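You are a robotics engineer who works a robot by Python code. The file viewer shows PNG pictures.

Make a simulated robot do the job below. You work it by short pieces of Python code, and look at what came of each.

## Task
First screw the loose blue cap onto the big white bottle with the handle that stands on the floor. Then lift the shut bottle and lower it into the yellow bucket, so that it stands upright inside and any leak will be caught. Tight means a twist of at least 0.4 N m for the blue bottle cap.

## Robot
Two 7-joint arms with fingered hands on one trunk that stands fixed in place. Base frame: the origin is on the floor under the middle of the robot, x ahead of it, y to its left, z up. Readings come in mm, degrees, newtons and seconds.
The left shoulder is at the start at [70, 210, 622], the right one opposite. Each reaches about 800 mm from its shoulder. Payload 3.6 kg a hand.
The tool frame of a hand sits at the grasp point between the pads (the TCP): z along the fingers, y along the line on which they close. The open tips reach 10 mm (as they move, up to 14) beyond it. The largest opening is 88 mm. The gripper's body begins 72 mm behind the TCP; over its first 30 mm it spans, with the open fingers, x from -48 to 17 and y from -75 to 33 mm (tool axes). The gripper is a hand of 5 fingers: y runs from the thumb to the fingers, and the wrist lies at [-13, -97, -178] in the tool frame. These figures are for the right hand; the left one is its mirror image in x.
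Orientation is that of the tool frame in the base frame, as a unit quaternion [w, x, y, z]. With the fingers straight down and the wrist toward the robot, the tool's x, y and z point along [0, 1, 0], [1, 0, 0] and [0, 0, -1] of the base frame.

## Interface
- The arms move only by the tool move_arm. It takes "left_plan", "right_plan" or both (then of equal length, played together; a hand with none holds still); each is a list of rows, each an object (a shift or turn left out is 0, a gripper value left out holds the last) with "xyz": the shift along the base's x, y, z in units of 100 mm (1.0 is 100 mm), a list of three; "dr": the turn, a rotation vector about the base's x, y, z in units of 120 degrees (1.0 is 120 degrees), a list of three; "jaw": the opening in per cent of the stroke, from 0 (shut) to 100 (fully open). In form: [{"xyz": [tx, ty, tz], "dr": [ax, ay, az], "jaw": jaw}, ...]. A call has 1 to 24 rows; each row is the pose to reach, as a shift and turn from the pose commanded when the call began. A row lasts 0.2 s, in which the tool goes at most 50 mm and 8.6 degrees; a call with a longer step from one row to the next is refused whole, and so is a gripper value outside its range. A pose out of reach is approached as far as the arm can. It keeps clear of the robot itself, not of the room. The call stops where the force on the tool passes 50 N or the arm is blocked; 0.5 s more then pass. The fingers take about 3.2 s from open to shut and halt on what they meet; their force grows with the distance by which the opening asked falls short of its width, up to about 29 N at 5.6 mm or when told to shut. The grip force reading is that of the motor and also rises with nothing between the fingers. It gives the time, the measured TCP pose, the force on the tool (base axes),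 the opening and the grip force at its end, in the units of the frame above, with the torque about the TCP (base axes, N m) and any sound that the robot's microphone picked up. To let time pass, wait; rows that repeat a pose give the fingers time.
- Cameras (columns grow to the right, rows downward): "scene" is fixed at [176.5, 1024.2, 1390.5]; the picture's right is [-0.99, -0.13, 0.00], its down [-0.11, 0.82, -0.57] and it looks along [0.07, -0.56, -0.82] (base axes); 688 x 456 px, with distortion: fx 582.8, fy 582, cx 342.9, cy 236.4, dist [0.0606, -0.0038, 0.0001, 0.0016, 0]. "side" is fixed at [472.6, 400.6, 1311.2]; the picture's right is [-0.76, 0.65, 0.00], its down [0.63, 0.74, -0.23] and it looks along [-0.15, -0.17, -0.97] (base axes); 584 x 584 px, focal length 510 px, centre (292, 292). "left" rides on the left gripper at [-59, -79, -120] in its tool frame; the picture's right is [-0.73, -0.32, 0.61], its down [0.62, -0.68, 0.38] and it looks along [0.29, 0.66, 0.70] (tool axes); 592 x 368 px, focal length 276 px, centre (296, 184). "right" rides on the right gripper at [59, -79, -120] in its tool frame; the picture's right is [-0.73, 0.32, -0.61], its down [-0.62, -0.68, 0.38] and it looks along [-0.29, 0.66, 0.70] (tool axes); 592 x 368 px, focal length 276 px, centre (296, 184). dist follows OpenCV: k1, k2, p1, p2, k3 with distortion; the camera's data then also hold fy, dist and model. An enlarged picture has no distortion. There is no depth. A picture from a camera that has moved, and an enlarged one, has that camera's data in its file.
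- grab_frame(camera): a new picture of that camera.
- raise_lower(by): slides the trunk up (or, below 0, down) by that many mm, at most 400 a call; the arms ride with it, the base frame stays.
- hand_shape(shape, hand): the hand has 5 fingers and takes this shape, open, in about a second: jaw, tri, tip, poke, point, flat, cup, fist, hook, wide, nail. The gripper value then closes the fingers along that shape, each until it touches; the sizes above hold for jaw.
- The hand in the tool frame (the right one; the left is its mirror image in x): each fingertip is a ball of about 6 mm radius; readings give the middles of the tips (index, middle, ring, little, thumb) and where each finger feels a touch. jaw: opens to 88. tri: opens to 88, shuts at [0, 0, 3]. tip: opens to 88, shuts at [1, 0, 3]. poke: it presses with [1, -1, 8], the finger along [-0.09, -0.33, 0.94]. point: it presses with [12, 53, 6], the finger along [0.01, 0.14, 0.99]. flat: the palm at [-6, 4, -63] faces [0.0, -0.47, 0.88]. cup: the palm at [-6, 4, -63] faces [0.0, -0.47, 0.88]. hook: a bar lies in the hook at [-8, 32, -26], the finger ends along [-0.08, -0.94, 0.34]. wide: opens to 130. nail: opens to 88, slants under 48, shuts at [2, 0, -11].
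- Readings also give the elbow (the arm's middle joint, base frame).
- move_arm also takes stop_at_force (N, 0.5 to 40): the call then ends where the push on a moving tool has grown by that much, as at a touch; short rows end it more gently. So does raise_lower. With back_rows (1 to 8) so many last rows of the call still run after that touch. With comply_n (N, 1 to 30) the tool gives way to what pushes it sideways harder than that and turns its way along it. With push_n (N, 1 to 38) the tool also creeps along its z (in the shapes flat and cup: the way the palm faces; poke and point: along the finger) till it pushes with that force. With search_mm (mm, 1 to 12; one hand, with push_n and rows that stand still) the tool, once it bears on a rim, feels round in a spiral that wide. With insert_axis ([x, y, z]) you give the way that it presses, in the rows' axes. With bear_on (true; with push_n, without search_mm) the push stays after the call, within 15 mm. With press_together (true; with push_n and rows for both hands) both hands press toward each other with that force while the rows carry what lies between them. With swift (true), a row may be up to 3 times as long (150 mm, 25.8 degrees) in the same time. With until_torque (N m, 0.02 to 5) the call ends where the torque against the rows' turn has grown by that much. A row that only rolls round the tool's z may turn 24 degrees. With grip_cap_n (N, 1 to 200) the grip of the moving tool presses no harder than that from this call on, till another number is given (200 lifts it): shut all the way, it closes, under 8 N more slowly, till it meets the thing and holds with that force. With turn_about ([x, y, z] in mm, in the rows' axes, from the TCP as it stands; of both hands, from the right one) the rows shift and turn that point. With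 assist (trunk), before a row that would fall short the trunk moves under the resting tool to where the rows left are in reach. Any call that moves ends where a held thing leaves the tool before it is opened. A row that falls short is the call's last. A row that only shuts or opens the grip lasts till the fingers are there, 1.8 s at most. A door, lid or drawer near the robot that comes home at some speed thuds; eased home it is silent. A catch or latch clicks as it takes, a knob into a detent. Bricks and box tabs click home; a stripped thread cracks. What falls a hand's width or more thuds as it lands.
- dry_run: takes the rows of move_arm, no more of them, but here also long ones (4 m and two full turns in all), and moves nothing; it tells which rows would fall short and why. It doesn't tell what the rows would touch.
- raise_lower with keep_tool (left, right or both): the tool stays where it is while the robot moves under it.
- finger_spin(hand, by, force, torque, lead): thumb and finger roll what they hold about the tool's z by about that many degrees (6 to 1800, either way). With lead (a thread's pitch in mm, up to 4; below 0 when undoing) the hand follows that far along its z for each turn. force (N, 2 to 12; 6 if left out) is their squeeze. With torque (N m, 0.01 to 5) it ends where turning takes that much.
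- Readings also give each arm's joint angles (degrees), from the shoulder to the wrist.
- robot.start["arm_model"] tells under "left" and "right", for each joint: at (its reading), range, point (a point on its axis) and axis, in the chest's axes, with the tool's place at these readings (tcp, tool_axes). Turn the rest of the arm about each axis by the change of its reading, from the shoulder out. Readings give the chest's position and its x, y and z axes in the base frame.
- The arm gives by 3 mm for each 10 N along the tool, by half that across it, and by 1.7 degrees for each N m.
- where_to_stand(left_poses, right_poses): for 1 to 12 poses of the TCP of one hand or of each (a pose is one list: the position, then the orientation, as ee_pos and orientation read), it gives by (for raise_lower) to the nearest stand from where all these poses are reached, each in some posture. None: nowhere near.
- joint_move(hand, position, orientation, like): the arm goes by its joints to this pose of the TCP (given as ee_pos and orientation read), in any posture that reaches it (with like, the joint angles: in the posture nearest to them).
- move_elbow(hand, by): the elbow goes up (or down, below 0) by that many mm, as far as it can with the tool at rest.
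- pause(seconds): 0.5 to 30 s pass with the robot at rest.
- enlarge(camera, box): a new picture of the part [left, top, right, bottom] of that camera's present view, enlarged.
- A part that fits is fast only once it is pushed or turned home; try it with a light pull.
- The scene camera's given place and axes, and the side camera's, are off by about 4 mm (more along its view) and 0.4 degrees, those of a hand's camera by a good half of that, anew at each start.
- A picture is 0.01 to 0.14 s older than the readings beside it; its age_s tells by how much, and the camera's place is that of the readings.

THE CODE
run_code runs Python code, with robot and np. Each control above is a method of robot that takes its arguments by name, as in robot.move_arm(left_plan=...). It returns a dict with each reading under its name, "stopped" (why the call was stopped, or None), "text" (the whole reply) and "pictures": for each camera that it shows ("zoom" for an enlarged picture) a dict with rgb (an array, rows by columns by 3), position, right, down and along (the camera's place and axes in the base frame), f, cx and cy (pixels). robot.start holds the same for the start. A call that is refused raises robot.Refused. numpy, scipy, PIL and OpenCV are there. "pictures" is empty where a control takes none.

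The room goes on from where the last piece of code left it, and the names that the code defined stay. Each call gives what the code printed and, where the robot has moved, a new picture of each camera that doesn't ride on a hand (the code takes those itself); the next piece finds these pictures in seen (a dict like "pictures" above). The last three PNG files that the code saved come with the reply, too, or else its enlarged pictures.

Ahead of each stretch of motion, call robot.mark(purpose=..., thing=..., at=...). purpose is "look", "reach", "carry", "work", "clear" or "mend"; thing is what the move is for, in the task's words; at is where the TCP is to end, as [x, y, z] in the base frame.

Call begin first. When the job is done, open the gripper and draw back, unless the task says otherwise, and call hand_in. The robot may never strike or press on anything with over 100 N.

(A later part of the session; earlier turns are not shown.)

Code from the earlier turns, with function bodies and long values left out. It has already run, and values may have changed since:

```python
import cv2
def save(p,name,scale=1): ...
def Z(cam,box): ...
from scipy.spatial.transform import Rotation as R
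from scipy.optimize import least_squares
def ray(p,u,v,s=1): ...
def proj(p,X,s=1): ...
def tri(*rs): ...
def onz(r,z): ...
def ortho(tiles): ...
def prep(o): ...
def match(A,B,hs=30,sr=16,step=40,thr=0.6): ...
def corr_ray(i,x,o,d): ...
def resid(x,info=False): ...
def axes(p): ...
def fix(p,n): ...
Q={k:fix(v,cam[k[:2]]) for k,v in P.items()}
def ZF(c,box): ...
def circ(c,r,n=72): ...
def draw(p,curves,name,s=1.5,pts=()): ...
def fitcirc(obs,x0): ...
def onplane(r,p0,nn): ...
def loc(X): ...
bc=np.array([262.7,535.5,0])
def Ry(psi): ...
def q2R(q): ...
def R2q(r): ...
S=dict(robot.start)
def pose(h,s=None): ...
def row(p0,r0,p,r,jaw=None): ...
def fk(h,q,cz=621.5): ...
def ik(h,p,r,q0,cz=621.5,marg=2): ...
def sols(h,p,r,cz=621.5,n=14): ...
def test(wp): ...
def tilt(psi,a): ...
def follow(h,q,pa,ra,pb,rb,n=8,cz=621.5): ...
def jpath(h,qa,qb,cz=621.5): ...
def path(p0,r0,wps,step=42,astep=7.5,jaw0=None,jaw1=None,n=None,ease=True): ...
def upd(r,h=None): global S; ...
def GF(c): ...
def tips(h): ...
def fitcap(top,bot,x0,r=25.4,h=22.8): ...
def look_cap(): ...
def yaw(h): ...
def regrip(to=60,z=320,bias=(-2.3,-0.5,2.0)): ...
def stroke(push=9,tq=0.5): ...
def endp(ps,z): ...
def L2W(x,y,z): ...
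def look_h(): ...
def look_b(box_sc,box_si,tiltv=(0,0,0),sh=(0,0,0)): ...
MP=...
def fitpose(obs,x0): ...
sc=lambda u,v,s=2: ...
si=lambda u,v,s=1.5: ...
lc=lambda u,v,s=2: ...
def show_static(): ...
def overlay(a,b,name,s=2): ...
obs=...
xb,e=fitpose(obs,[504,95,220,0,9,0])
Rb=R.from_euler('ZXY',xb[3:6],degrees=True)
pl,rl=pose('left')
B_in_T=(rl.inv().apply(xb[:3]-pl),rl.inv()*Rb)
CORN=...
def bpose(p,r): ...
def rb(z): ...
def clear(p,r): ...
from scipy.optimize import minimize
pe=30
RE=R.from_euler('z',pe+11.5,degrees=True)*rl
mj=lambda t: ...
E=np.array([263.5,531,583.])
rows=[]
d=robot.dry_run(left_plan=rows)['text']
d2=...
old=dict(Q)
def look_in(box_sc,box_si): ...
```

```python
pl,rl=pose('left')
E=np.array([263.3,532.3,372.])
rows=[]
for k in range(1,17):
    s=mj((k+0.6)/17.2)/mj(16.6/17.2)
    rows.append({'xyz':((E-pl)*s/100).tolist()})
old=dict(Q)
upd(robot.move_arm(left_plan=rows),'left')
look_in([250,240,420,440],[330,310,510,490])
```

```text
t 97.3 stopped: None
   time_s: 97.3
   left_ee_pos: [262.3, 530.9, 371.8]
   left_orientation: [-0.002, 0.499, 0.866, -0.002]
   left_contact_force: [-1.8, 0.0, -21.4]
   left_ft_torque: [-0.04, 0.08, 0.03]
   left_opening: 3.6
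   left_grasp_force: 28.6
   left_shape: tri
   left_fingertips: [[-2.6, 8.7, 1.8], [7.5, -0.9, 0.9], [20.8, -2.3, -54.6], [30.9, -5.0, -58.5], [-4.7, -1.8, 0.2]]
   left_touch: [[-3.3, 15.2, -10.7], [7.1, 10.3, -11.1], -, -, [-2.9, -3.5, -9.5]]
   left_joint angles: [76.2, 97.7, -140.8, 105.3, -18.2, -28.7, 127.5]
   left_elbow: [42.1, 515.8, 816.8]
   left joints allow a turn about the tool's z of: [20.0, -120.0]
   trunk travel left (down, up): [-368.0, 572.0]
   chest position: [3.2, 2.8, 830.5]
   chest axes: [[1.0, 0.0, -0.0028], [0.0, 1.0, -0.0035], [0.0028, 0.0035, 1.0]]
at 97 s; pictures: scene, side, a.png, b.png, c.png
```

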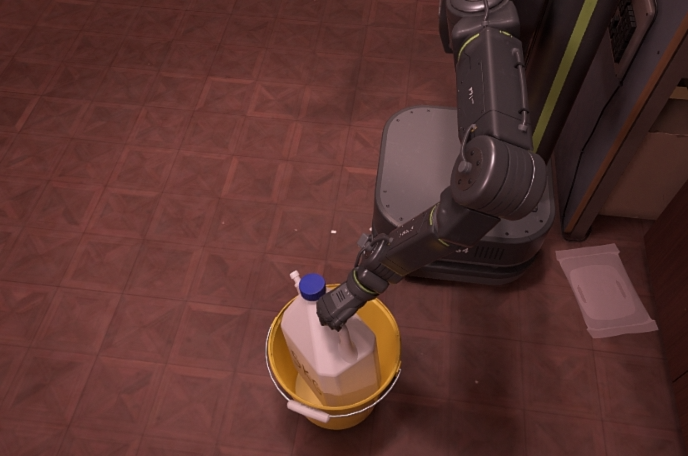

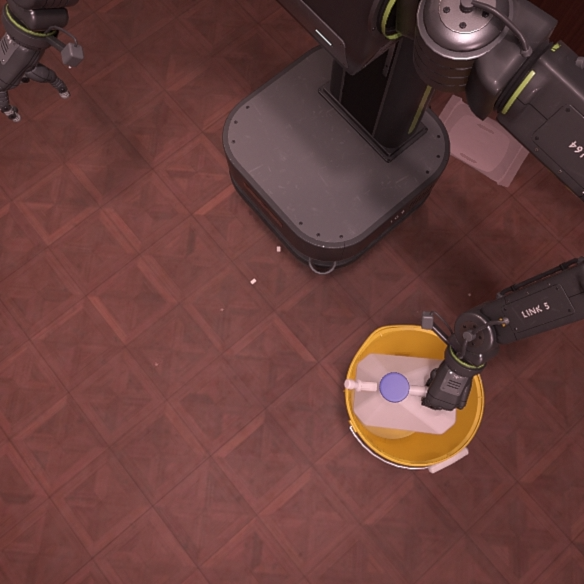

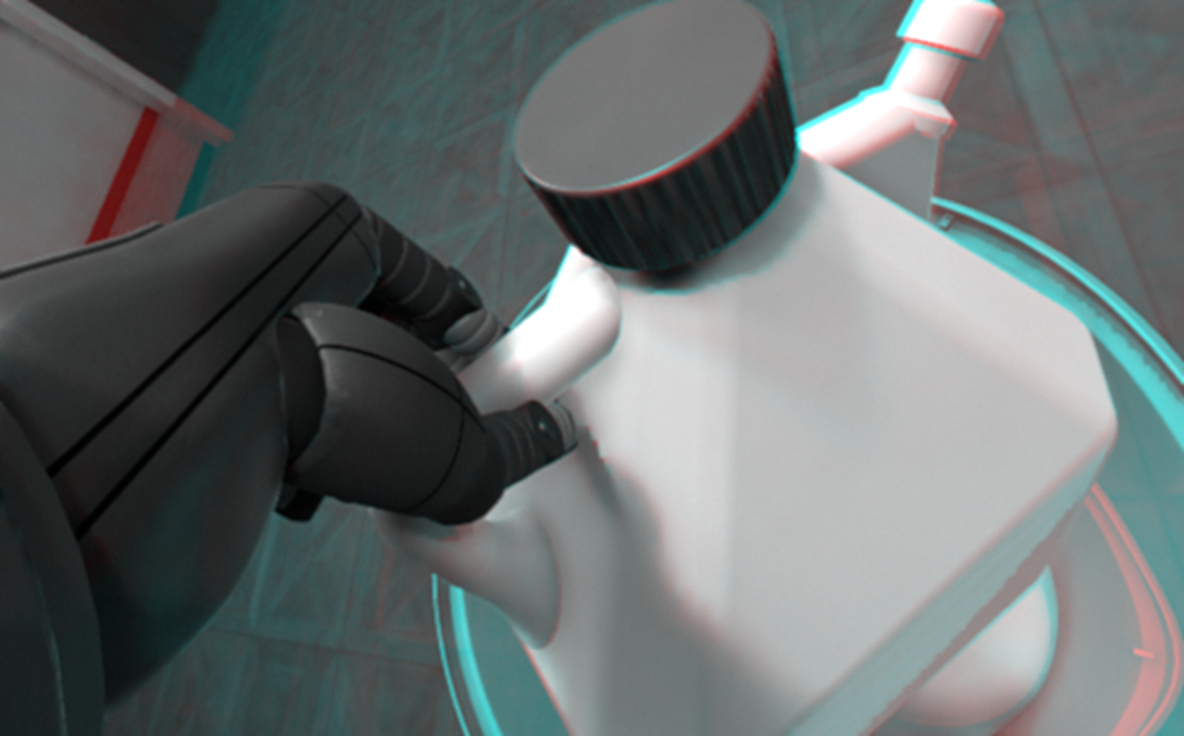

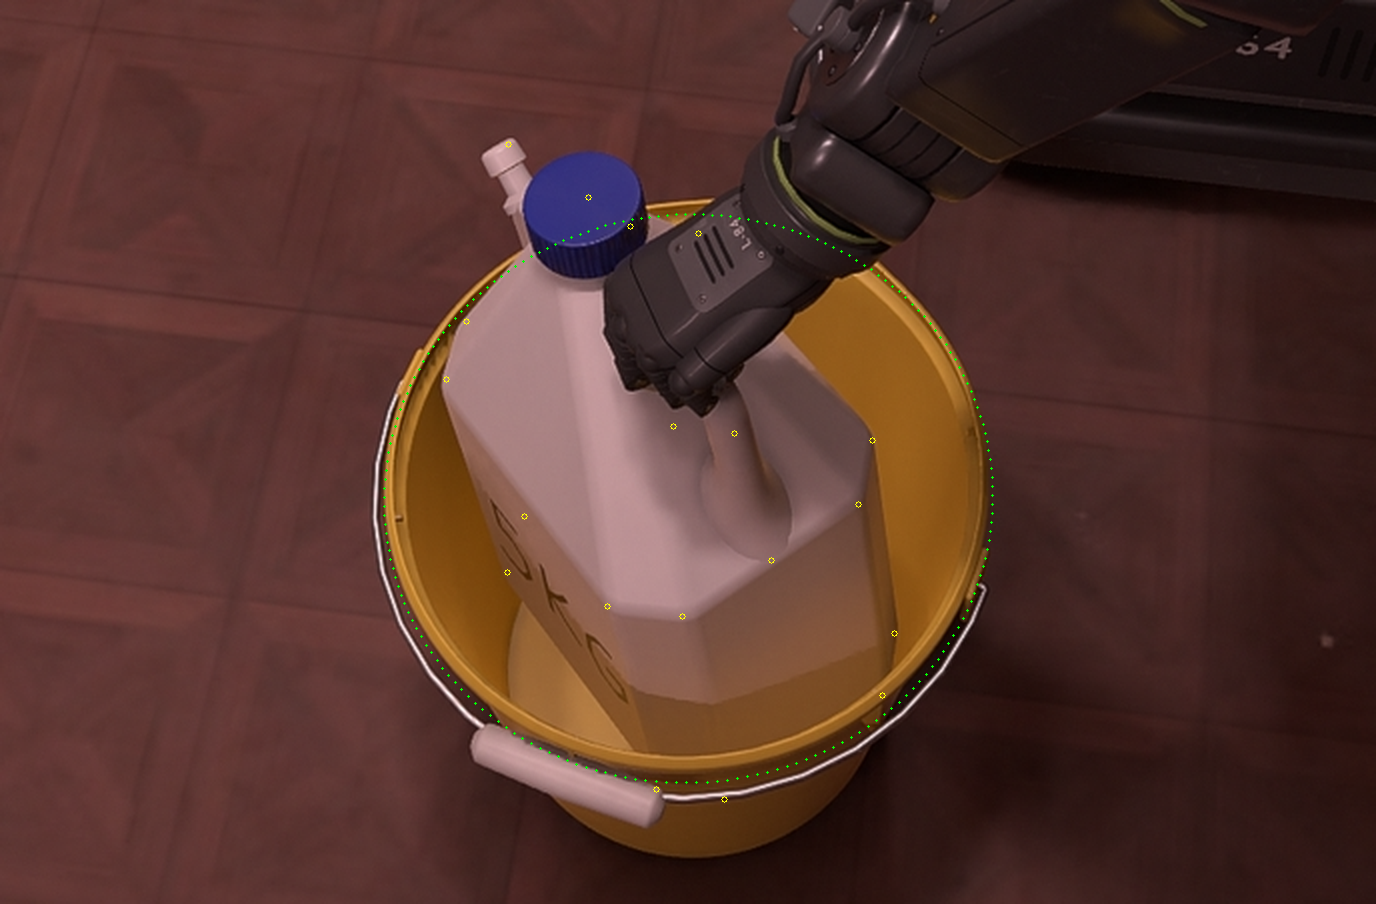

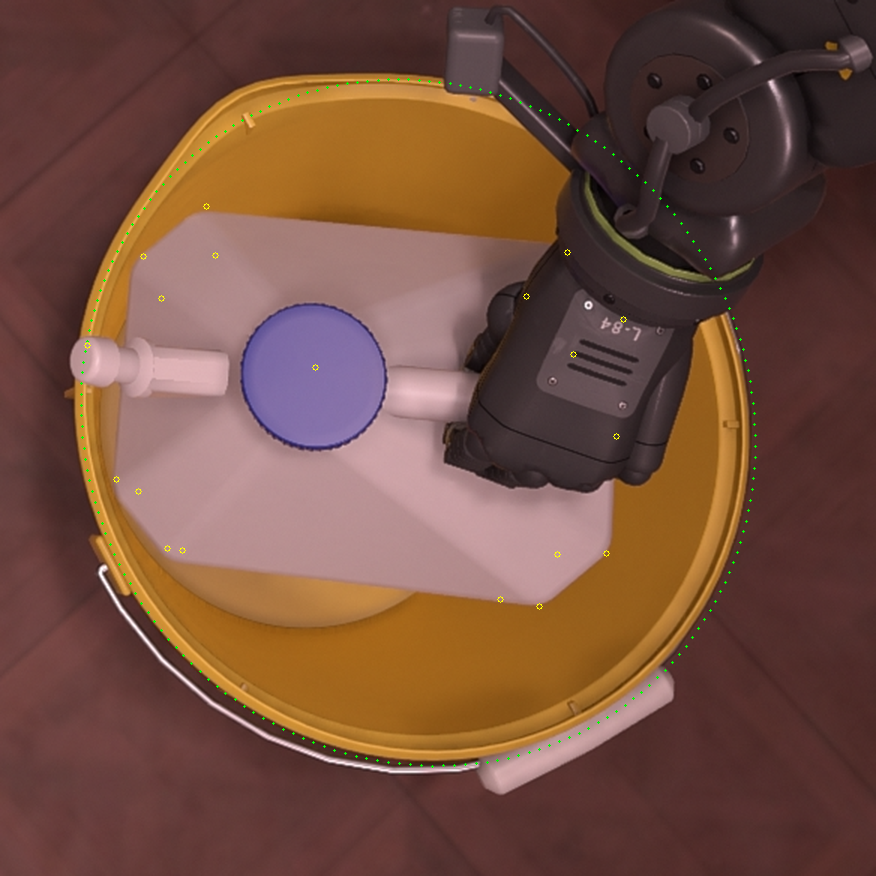

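```python
def yellow(p):
    a=p['rgb'].astype(float);return (a[...,2]<0.42*a[...,0])&(a[...,1]>0.42*a[...,0])&(a[...,1]>1.35*a[...,2])
def rim_edges(p,c,z,r0,angs,span=14):
    m=cv2.GaussianBlur(yellow(p).astype(np.float32),(0,0),0.8);out=[]
    for a in angs:
        rs=np.arange(r0+span,r0-span,-0.2);d=np.array([np.cos(np.radians(a)),np.sin(np.radians(a)),0])
        uv=proj(p,np.array([c[0],c[1],z])+rs[:,None]*d).astype(np.float32)-0.5
        v=cv2.remap(m,uv[:,0:1],uv[:,1:2],cv2.INTER_LINEAR).ravel()
        i=np.argmax(v>0.5)
        out.append(rs[i] if v[i]>0.5 and i>0 else np.nan)
    return np.array(out)
angs=np.arange(0,360,5)
ref={'sc':rim_edges(Q['sc_bucket'],bc,256,140,angs),'si':rim_edges(old['si3'],bc,256,140,angs),'scb':rim_edges(Q['sc_bucket'],bc,3,104,np.arange(55,140,5))}
def shift(p,key,z,r0,an,c=bc):
    e=rim_edges(p,c,z,r0,an)-ref[key];ok=np.isfinite(e);A=np.c_[np.cos(np.radians(an)),np.sin(np.radians(an))][ok]
    s=least_squares(lambda x:A@x-e[ok],[0,0],loss='cauchy',f_scale=0.7);return s.x+(c-bc)[:2]
def bucket_state(c=bc):
    a,b,d=shift(Q['sc3'],'sc',256,140,angs,c),shift(Q['si3'],'si',256,140,angs,c),shift(Q['sc3'],'scb',3,104,np.arange(55,140,5),c)
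    print('rim shift scene',a,'side',b,'base',d);return (a+b)/2
bucket_state()
MP['s6']=(-46.2,-73.8,192);MP['s7']=(46.2,-73.8,192);MP['s4']=(-70.5,96,191);MP['s2']=(46,120,190)
obs=[('foot',sc(770,556)),('spout',si(83,358)),('spout',sc(499,147)),('cap',sc(585,199)),('cap',si(315,375)),('cap',lc(639,90)),('s5',lc(1116,430)),('s5',si(196,211)),('s8',si(172,560)),('s8',sc(443,383)),('s1',si(540,605)),('s4',sc(873,432)),('s2',si(612,548))]
xb,e=fitpose(obs,[280,520,90,40,9,0]);print(xb,e)
Rb=R.from_euler('ZXY',xb[3:6],degrees=True)
pl,rl=pose('left');print('tcp in bottle',Rb.inv().apply(pl-xb[:3]))
B_in_T=(rl.inv().apply(xb[:3]-pl),rl.inv()*Rb)
c,X=clear(pl,rl);print(np.c_[X,np.linalg.norm(X[:,:2]-bc[:2],axis=1),c])
```

```text
rim shift scene [ 1.3  -4.25] side [ 1.26 -3.99] base [ 0.84 -4.15]
[273.52 523.81  92.11  42.77  10.32   0.03] [2.09 0.77 0.42 0.78 1.08 0.52 1.47 1.31 1.44 0.63 0.26 0.78 0.85]
tcp in bottle [ -3.59  62.72 272.87]
[[262.72 638.58 125.   103.08  11.17]
 [229.41 639.26 129.23 108.97   5.75]
 [161.87 576.78 129.28 108.95   5.77]
 [159.96 543.51 125.09 103.06  11.2 ]
 [257.49 438.06  98.93  97.58  13.8 ]
 [290.8  437.39  94.71 102.06   8.85]
 [358.34 499.86  94.65 102.06   8.84]
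 [360.26 533.14  98.85  97.58  13.78]
 [284.09 615.64 297.17  82.95  99.  ]
 [250.77 616.32 301.4   81.69  99.  ]
 [183.24 553.84 301.45  81.55  99.  ]
 [181.32 520.57 297.26  82.74  99.  ]
 [278.85 415.12 271.1  121.46  99.  ]
 [312.17 414.44 266.88 130.77  99.  ]
 [379.7  476.92 266.82 130.85  99.  ]
 [381.62 510.19 271.02 121.58  99.  ]]
at 97 s; pictures: none, as the robot has not moved
```

```python
bc2=bc+[1.2,-4.1,0]
def rb(z): return 101+(z-5)*24/251
TB=np.array([-3.6,62.5,273]);YAW=42.8
EDGE=np.array([(x,y,z) for z in np.linspace(16,191,15) for x,y in [(46,119),(-46,119),(-46,-73),(46,-73)]],float)
def cl(p,th):
    Rb=R.from_euler('ZXY',[YAW,th,0],degrees=True);X=Rb.apply(EDGE-TB)+p
    c=rb(X[:,2])-np.linalg.norm(X[:,:2]-bc2[:2],axis=1);c[X[:,2]>256]=99
    return c.min(),(Rb.apply(np.array([0,-68,0])-TB)+p)[2]
b2=np.array([-np.sin(np.radians(YAW)),np.cos(np.radians(YAW)),0]);n2=np.array([b2[1],-b2[0],0])
print('now',(pl-bc2)@b2,(pl-bc2)@n2)
for z in (372,360,350,340,330,320,310,300,290,280):
    o=[]
    for th in (10.3,8,6,4,2,0):
        ss=np.arange(-10,50,.5);cs=[cl(bc2+b2*s-3.6*n2+[0,0,z],th) for s in ss];i=np.argmax([c[0] for c in cs])
        o.append('%4.1f: s%5.1f c%5.1f z%3d'%(th,ss[i],cs[i][0],cs[i][1]))
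    print(z,' | '.join(o))
```

```text
now 0.720241154566965 -1.5136884353353357
372 10.3: s  1.0 c  0.5 z 80 |  8.0: s  7.5 c  3.1 z 83 |  6.0: s 13.5 c  5.3 z 86 |  4.0: s 22.0 c  4.9 z 90 |  2.0: s 31.0 c  4.9 z 94 |  0.0: s 39.5 c  5.1 z 99
360 10.3: s  1.5 c -1.1 z 68 |  8.0: s  7.5 c  1.7 z 71 |  6.0: s 13.5 c  4.1 z 74 |  4.0: s 22.0 c  3.8 z 78 |  2.0: s 31.0 c  3.7 z 82 |  0.0: s 39.5 c  3.9 z 87
350 10.3: s  1.5 c -2.1 z 58 |  8.0: s  8.0 c  0.6 z 61 |  6.0: s 13.5 c  3.1 z 64 |  4.0: s 22.0 c  2.8 z 68 |  2.0: s 31.0 c  2.8 z 72 |  0.0: s 39.5 c  3.0 z 77
340 10.3: s  1.5 c -3.0 z 48 |  8.0: s  8.0 c -0.4 z 51 |  6.0: s 13.5 c  2.2 z 54 |  4.0: s 22.0 c  1.8 z 58 |  2.0: s 31.0 c  1.8 z 62 |  0.0: s 39.5 c  2.0 z 67
330 10.3: s  1.5 c -4.0 z 38 |  8.0: s  8.0 c -1.3 z 41 |  6.0: s 13.5 c  1.2 z 44 |  4.0: s 22.0 c  0.9 z 48 |  2.0: s 31.0 c  0.9 z 52 |  0.0: s 39.5 c  1.1 z 57
320 10.3: s  1.5 c -4.9 z 28 |  8.0: s  8.0 c -2.3 z 31 |  6.0: s 13.5 c  0.3 z 34 |  4.0: s 22.0 c -0.1 z 38 |  2.0: s 31.0 c -0.1 z 42 |  0.0: s 39.5 c  0.1 z 47
310 10.3: s  1.5 c -5.9 z 18 |  8.0: s  8.0 c -3.2 z 21 |  6.0: s 13.5 c -0.7 z 24 |  4.0: s 22.0 c -1.0 z 28 |  2.0: s 31.0 c -1.1 z 32 |  0.0: s 39.5 c -0.9 z 37
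300 10.3: s  1.5 c -6.8 z  8 |  8.0: s  8.0 c -4.2 z 11 |  6.0: s 13.5 c -1.7 z 14 |  4.0: s 22.0 c -2.0 z 18 |  2.0: s 31.0 c -2.0 z 22 |  0.0: s 39.5 c -1.8 z 27
290 10.3: s  1.5 c -7.8 z -1 |  8.0: s  8.0 c -5.1 z  1 |  6.0: s 13.5 c -2.6 z  4 |  4.0: s 22.0 c -2.9 z  8 |  2.0: s 31.0 c -3.0 z 12 |  0.0: s 39.5 c -2.8 z 17
280 10.3: s  1.5 c -8.8 z-11 |  8.0: s  8.0 c -6.1 z -8 |  6.0: s 13.5 c -3.6 z -5 |  4.0: s 22.0 c -3.9 z -1 |  2.0: s 31.0 c -3.9 z  2 |  0.0: s 39.5 c -3.7 z  7
at 97 s; pictures: none, as the robot has not moved
```

```python
def go_in(s,z,n=-3.4,stop=8,step=3.5):
    global old
    pl,rl=pose('left');E=bc2+b2*s+n2*n+[0,0,z]
    N=int(np.ceil(np.linalg.norm(E-pl)/step))
    rows=[{'xyz':((E-pl)*k/N/100).tolist()} for k in range(1,N+1)]
    old=dict(Q)
    upd(robot.move_arm(left_plan=rows,stop_at_force=stop) if stop else robot.move_arm(left_plan=rows),'left')
    pl,rl=pose('left');F=np.array(S['left_contact_force'])
    print('s,n,z',(pl-bc2)@b2,(pl-bc2)@n2,pl[2],'F b,n,z',F@b2,F@n2,F[2])
    look_in([250,240,420,440],[330,310,510,490]);bucket_state(bc2)
go_in(13,325)
```

```text
t 100.0 stopped: stopped in row 11 (left hand): the force on the tool changed by as much as was asked; the commanded pose now lies on the row's line, as far along as the tool got
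   time_s: 100.0
   left_ee_pos: [256.1, 536.9, 346.2]
   left_orientation: [-0.002, 0.499, 0.866, -0.003]
   left_contact_force: [0.1, 0.5, -19.7]
   left_ft_torque: [0.02, 0.09, -0.03]
   left_opening: 4.2
   left_grasp_force: 28.6
   left_shape: tri
   left_fingertips: [[-3.5, 9.1, 1.7], [7.5, -0.9, 0.9], [20.8, -2.3, -54.6], [30.9, -5.0, -58.5], [-4.7, -1.8, 0.2]]
   left_touch: [[-4.8, 14.6, -10.5], [7.0, 12.3, -11.0], -, -, [-2.8, -2.7, -9.7]]
   left_joint angles: [75.2, 90.7, -147.1, 99.9, -28.9, -30.7, 144.3]
   left_elbow: [75.5, 517.4, 803.4]
   left joints allow a turn about the tool's z of: [20.0, -120.0]
   trunk travel left (down, up): [-367.0, 573.0]
   chest position: [3.2, 2.7, 830.3]
   chest axes: [[1.0, 0.0001, -0.0027], [-0.0001, 1.0, -0.0034], [0.0027, 0.0034, 1.0]]
   stopped in row 11 (left hand): the force on the tool changed by as much as was asked; the commanded pose now lies on the row's line, as far along as the tool got
s,n,z 9.335156428005618 -1.986165769684062 346.2 F b,n,z 0.2989208018252866 0.4130936385810459 -19.7
rim shift scene [ 2.49 -4.92] side [ 2.43 -4.59] base [ 2.26 -4.76]
at 100 s; pictures: scene, side, a.png, b.png, c.png
```

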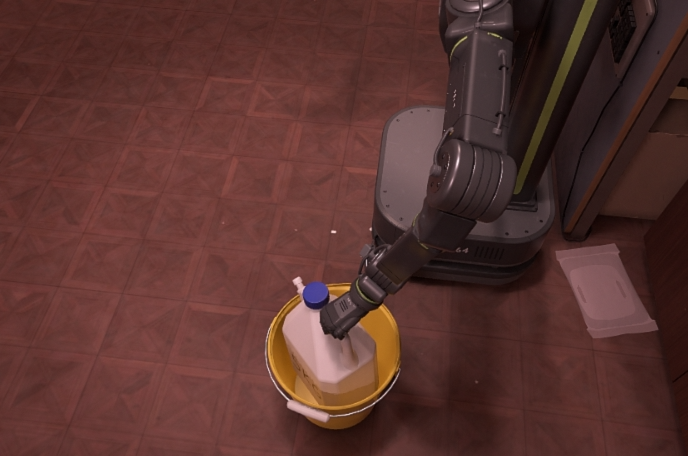

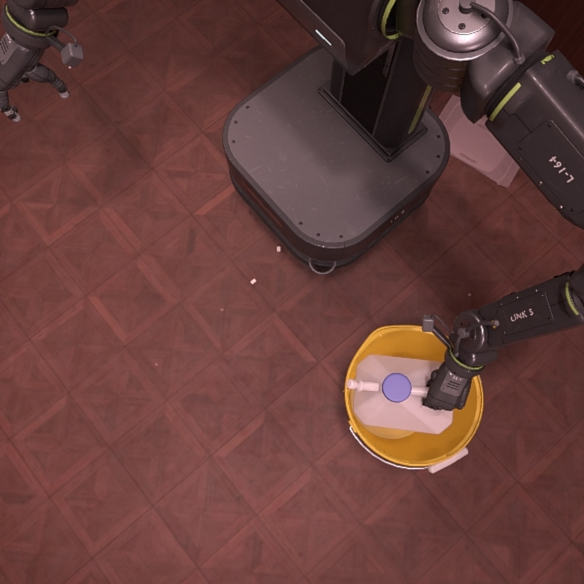

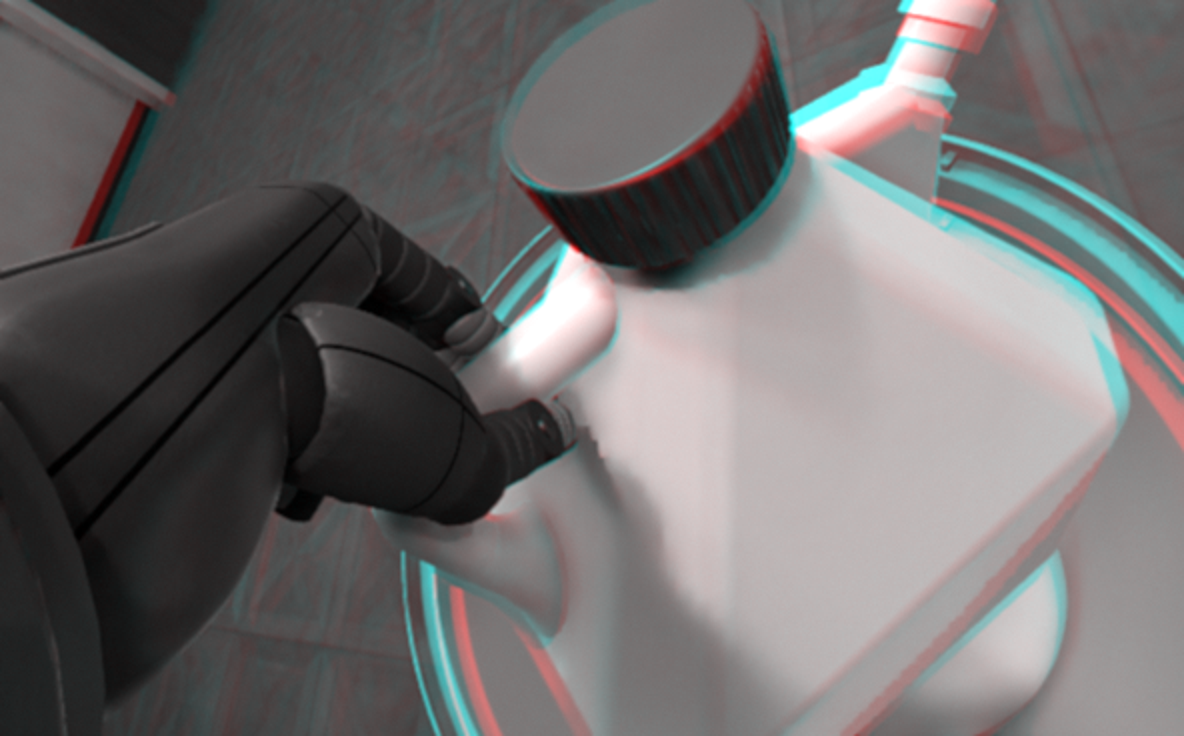

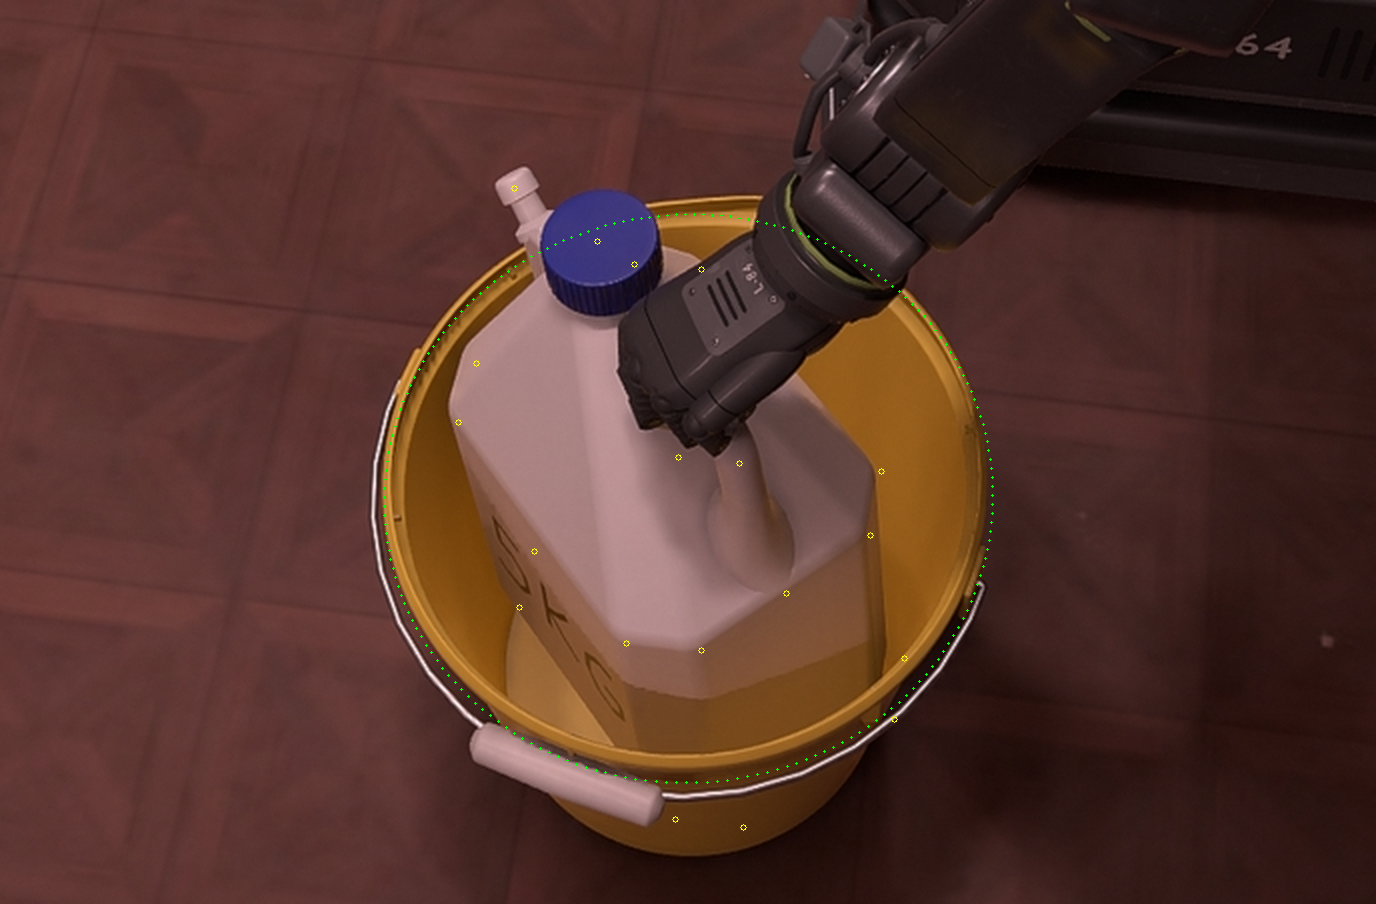

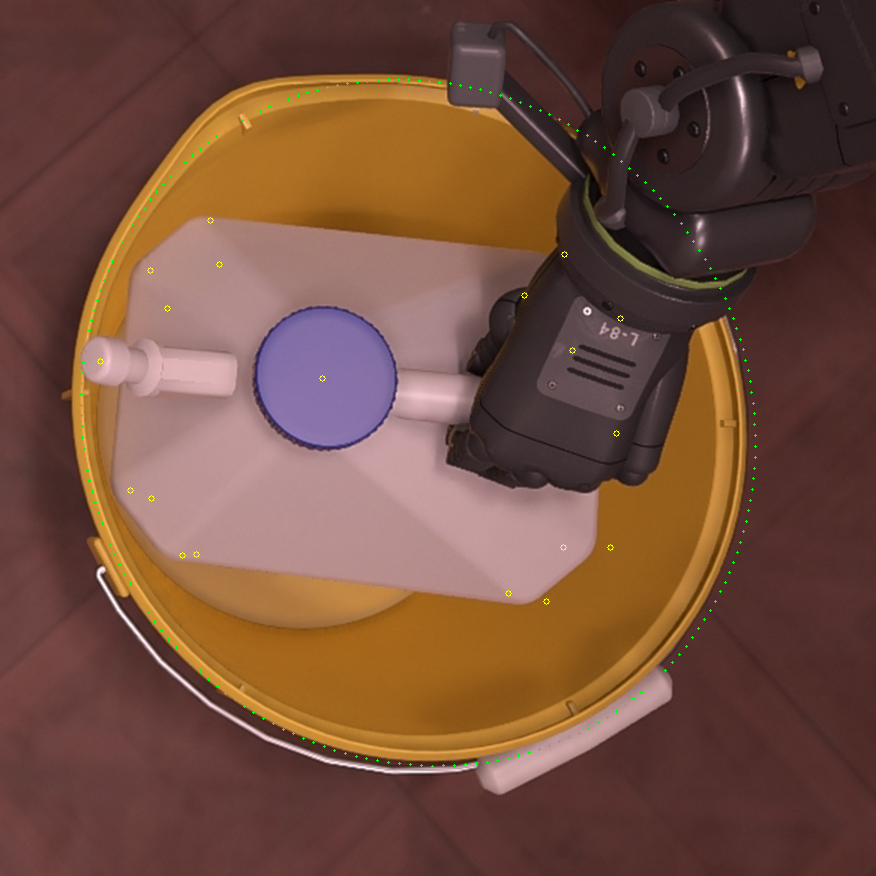

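```python
def refit(obs):
    global xb,B_in_T
    xb,e=fitpose(obs,xb);print(xb,e)
    Rb=R.from_euler('ZXY',xb[3:6],degrees=True)
    pl,rl=pose('left');print('tcp in bottle',Rb.inv().apply(pl-xb[:3]))
    B_in_T=(rl.inv().apply(xb[:3]-pl),rl.inv()*Rb)
    X=Rb.apply(CORN[[1,2,5,6,13,14]])+xb[:3];rr=np.linalg.norm(X[:,:2]-bc2[:2],axis=1)
    print(np.c_[X,rr,rb(X[:,2])-rr])
bc2=bc+[2.4,-4.8,0]
refit([('foot',sc(772,589)),('spout',si(97,358)),('spout',sc(514,176)),('cap',sc(600,237)),('cap',si(327,378)),('cap',lc(630,88)),('s5',lc(1128,405)),('s5',si(197,216)),('s8',si(170,557)),('s8',sc(449,408)),('s1',si(527,603)),('s4',sc(877,463)),('s2',si(596,548))])
pl,rl=pose('left')
print(robot.dry_run(left_plan=[row(pl,rl,bc2+b2*s-3.4*n2+[0,0,z],rl) for s,z in [(20,335),(30,325),(39,315),(39,300),(39,285),(39,275),(39,400)]])['text'])
```

```text
[278.29 519.85  66.75  42.43   7.59  -0.28] [2.8  0.32 0.91 0.63 0.9  1.12 0.83 0.82 1.21 1.09 0.61 2.14 0.22]
tcp in bottle [ -3.56  64.22 273.38]
[[233.72 636.68  98.62 110.53  -0.58]
 [165.78 574.66  98.18 108.62   1.29]
 [294.84 433.45  72.69 101.7    5.77]
 [362.79 495.47  73.13 103.85   3.67]
 [309.81 415.82 246.15 123.28   0.78]
 [377.76 477.84 246.59 124.44  -0.34]]
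every row is in reach
left fingertips at the last pose, as now bent (base frame): [[245.0, 559.0, 398.0], [231.0, 563.0, 399.0], [223.0, 574.0, 454.0], [216.0, 581.0, 458.0], [237.0, 553.0, 399.0]]
at 100 s; pictures: scene, side
```

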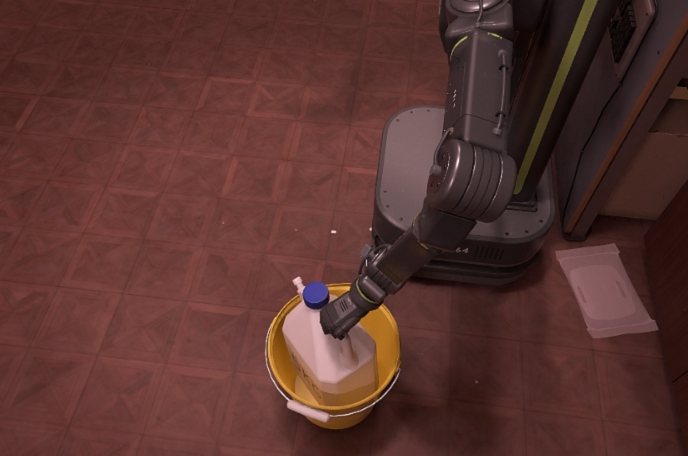

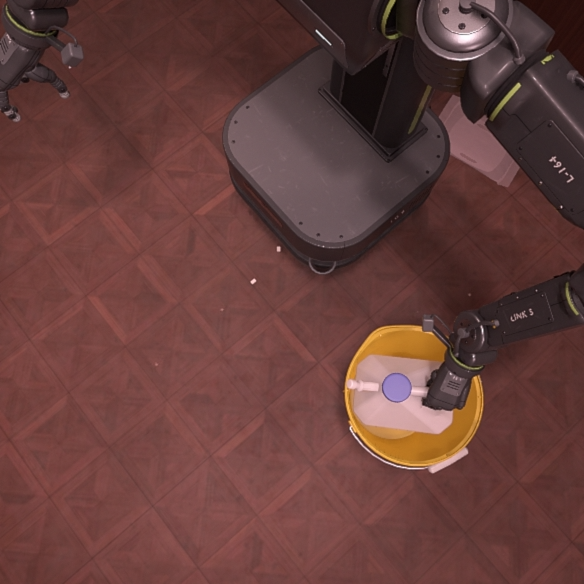

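```python
go_in(24,312,stop=10,step=3)
```

```text
t 101.3 stopped: stopped in row 4 (left hand): the force on the tool changed by as much as was asked; the commanded pose now lies on the row's line, as far along as the tool got
   time_s: 101.3
   left_ee_pos: [256.0, 537.1, 346.0]
   left_orientation: [-0.002, 0.499, 0.866, -0.002]
   left_contact_force: [0.1, -0.1, -18.3]
   left_ft_torque: [0.0, 0.07, -0.05]
   left_opening: 4.2
   left_grasp_force: 28.9
   left_shape: tri
   left_fingertips: [[-3.5, 9.1, 1.7], [7.5, -0.9, 0.9], [20.8, -2.3, -54.6], [30.9, -5.0, -58.5], [-3.5, -0.7, 0.2]]
   left_touch: [[-4.8, 15.1, -11.5], [7.4, 12.5, -11.2], -, -, [-3.9, -1.7, -10.0]]
   left_joint angles: [74.9, 90.6, -147.0, 99.7, -29.2, -30.7, 144.7]
   left_elbow: [74.1, 516.5, 803.1]
   left joints allow a turn about the tool's z of: [20.0, -120.0]
   trunk travel left (down, up): [-367.0, 573.0]
   chest position: [3.2, 2.5, 830.4]
   chest axes: [[1.0, 0.0, -0.0028], [0.0, 1.0, -0.0032], [0.0028, 0.0032, 1.0]]
   stopped in row 4 (left hand): the force on the tool changed by as much as was asked; the commanded pose now lies on the row's line, as far along as the tool got
s,n,z 10.87878700159817 -2.328517419702461 346.0 F b,n,z -0.1413171168764393 0.0054288560241360015 -18.3
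rim shift scene [ 2.27 -4.89] side [ 2.19 -4.55] base [ 2.06 -4.68]
at 101 s; pictures: scene, side, a.png, b.png, c.png
```

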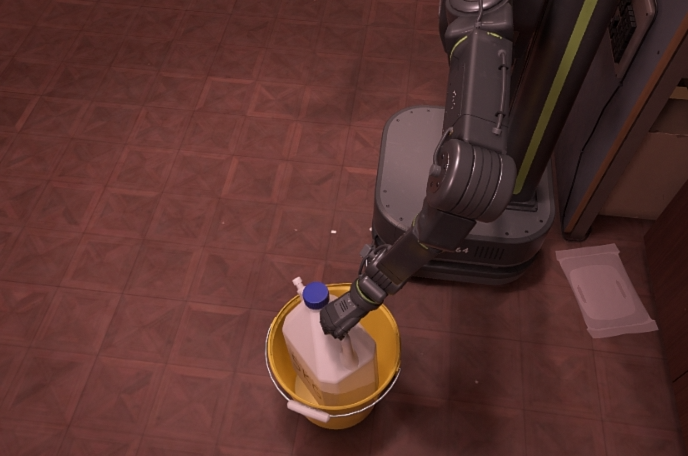

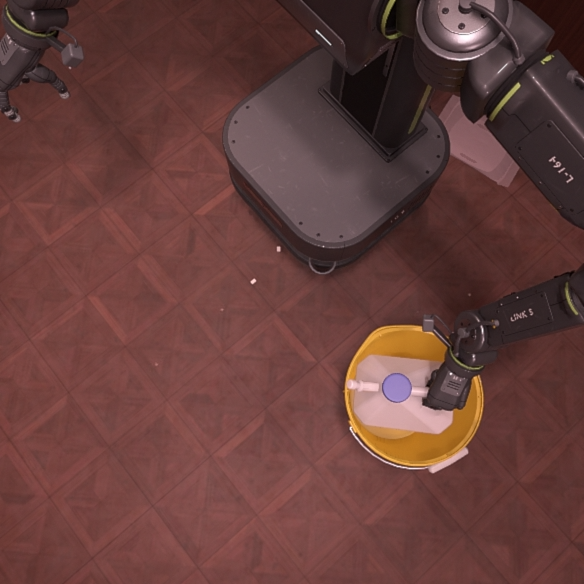

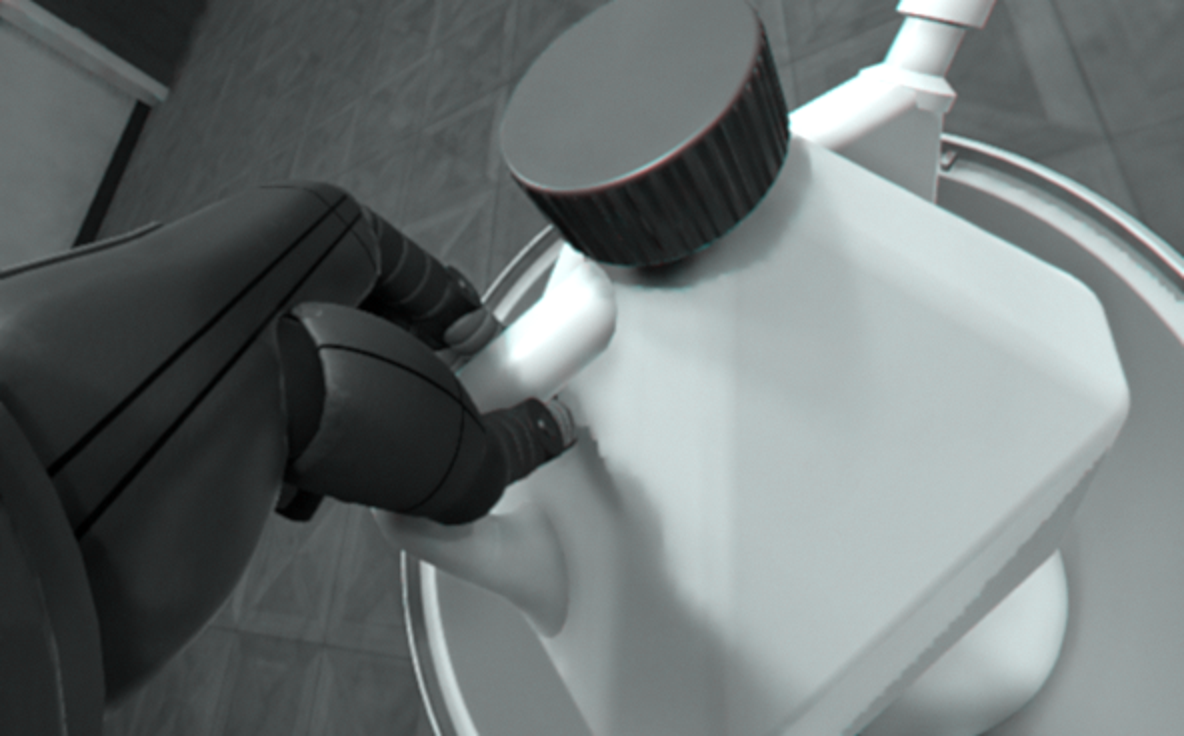

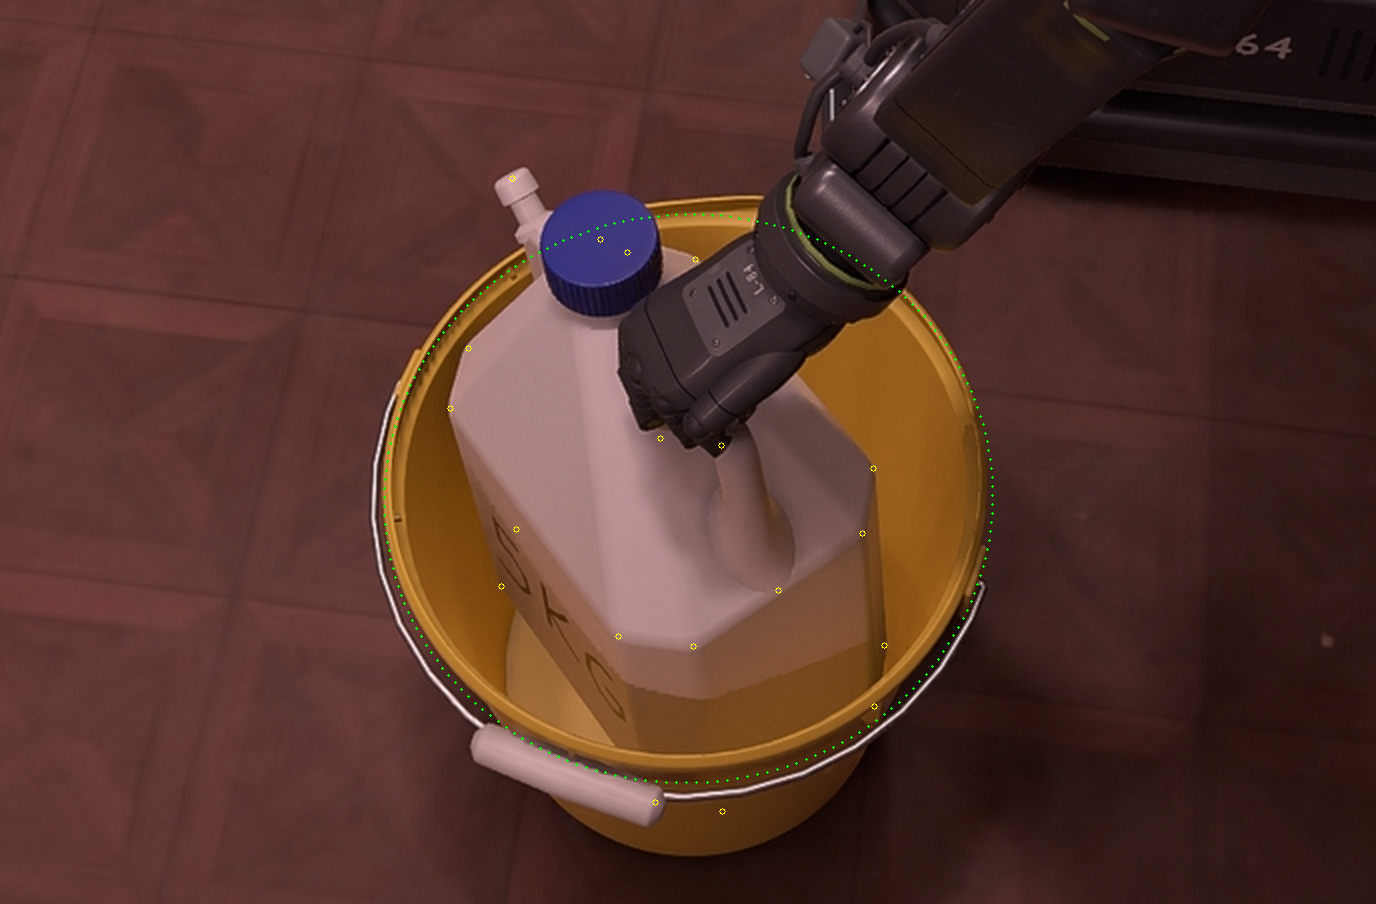

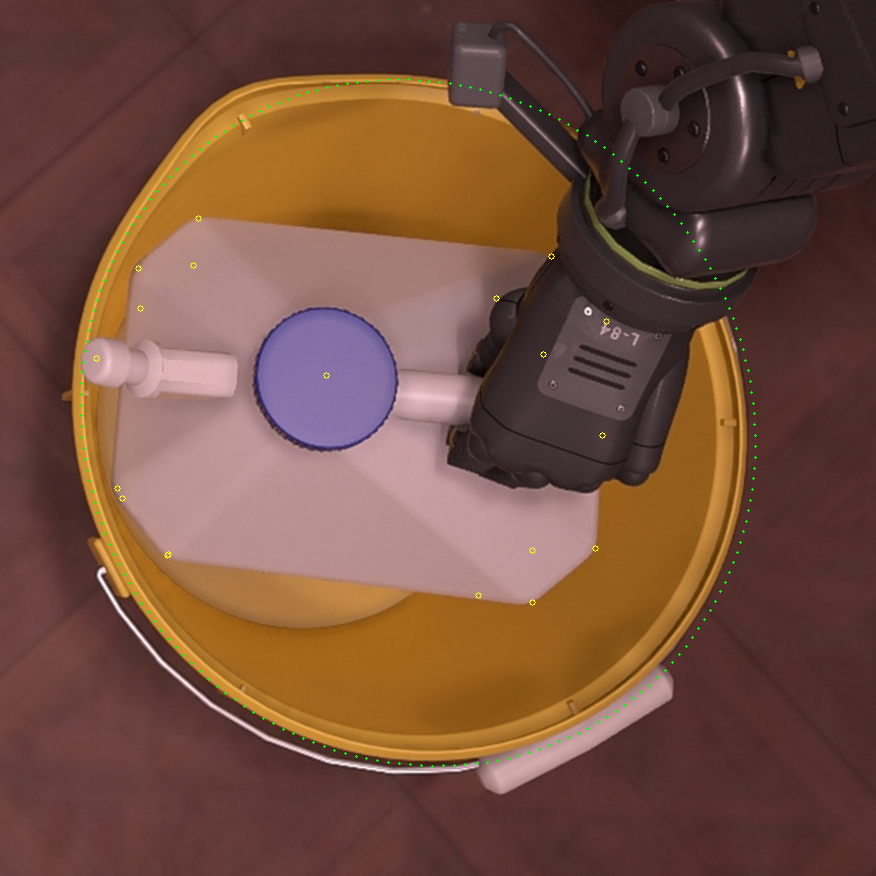

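```python
go_in(24,346.5,stop=None,step=2.2)
```

```text
t 102.9 stopped: None
   time_s: 102.9
   left_ee_pos: [245.6, 543.9, 346.3]
   left_orientation: [-0.002, 0.5, 0.866, -0.002]
   left_contact_force: [1.6, -0.7, -20.4]
   left_ft_torque: [-0.04, 0.06, -0.04]
   left_opening: 4.2
   left_grasp_force: 29.2
   left_shape: tri
   left_fingertips: [[-3.5, 9.1, 1.7], [7.5, -0.9, 0.9], [20.8, -2.3, -54.6], [30.9, -5.0, -58.5], [-3.5, -0.7, 0.2]]
   left_touch: [[-4.7, 16.0, -10.6], [7.2, 13.0, -11.2], -, -, [-3.6, -2.7, -10.4]]
   left_joint angles: [74.8, 92.1, -147.3, 99.1, -32.2, -29.6, 146.6]
   left_elbow: [70.7, 514.9, 804.6]
   left joints allow a turn about the tool's z of: [20.0, -130.0]
   trunk travel left (down, up): [-367.0, 573.0]
   chest position: [3.3, 2.7, 830.5]
   chest axes: [[1.0, 0.0, -0.0028], [0.0, 1.0, -0.0035], [0.0028, 0.0035, 1.0]]
s,n,z 22.934339644537474 -5.339107141554099 346.3 F b,n,z -1.6007169919704398 0.698358870221541 -20.4
rim shift scene [-7.2   1.89] side [-7.84  2.44] base [ 6.64 -3.97]
at 103 s; pictures: scene, side, a.png, b.png, c.png
```

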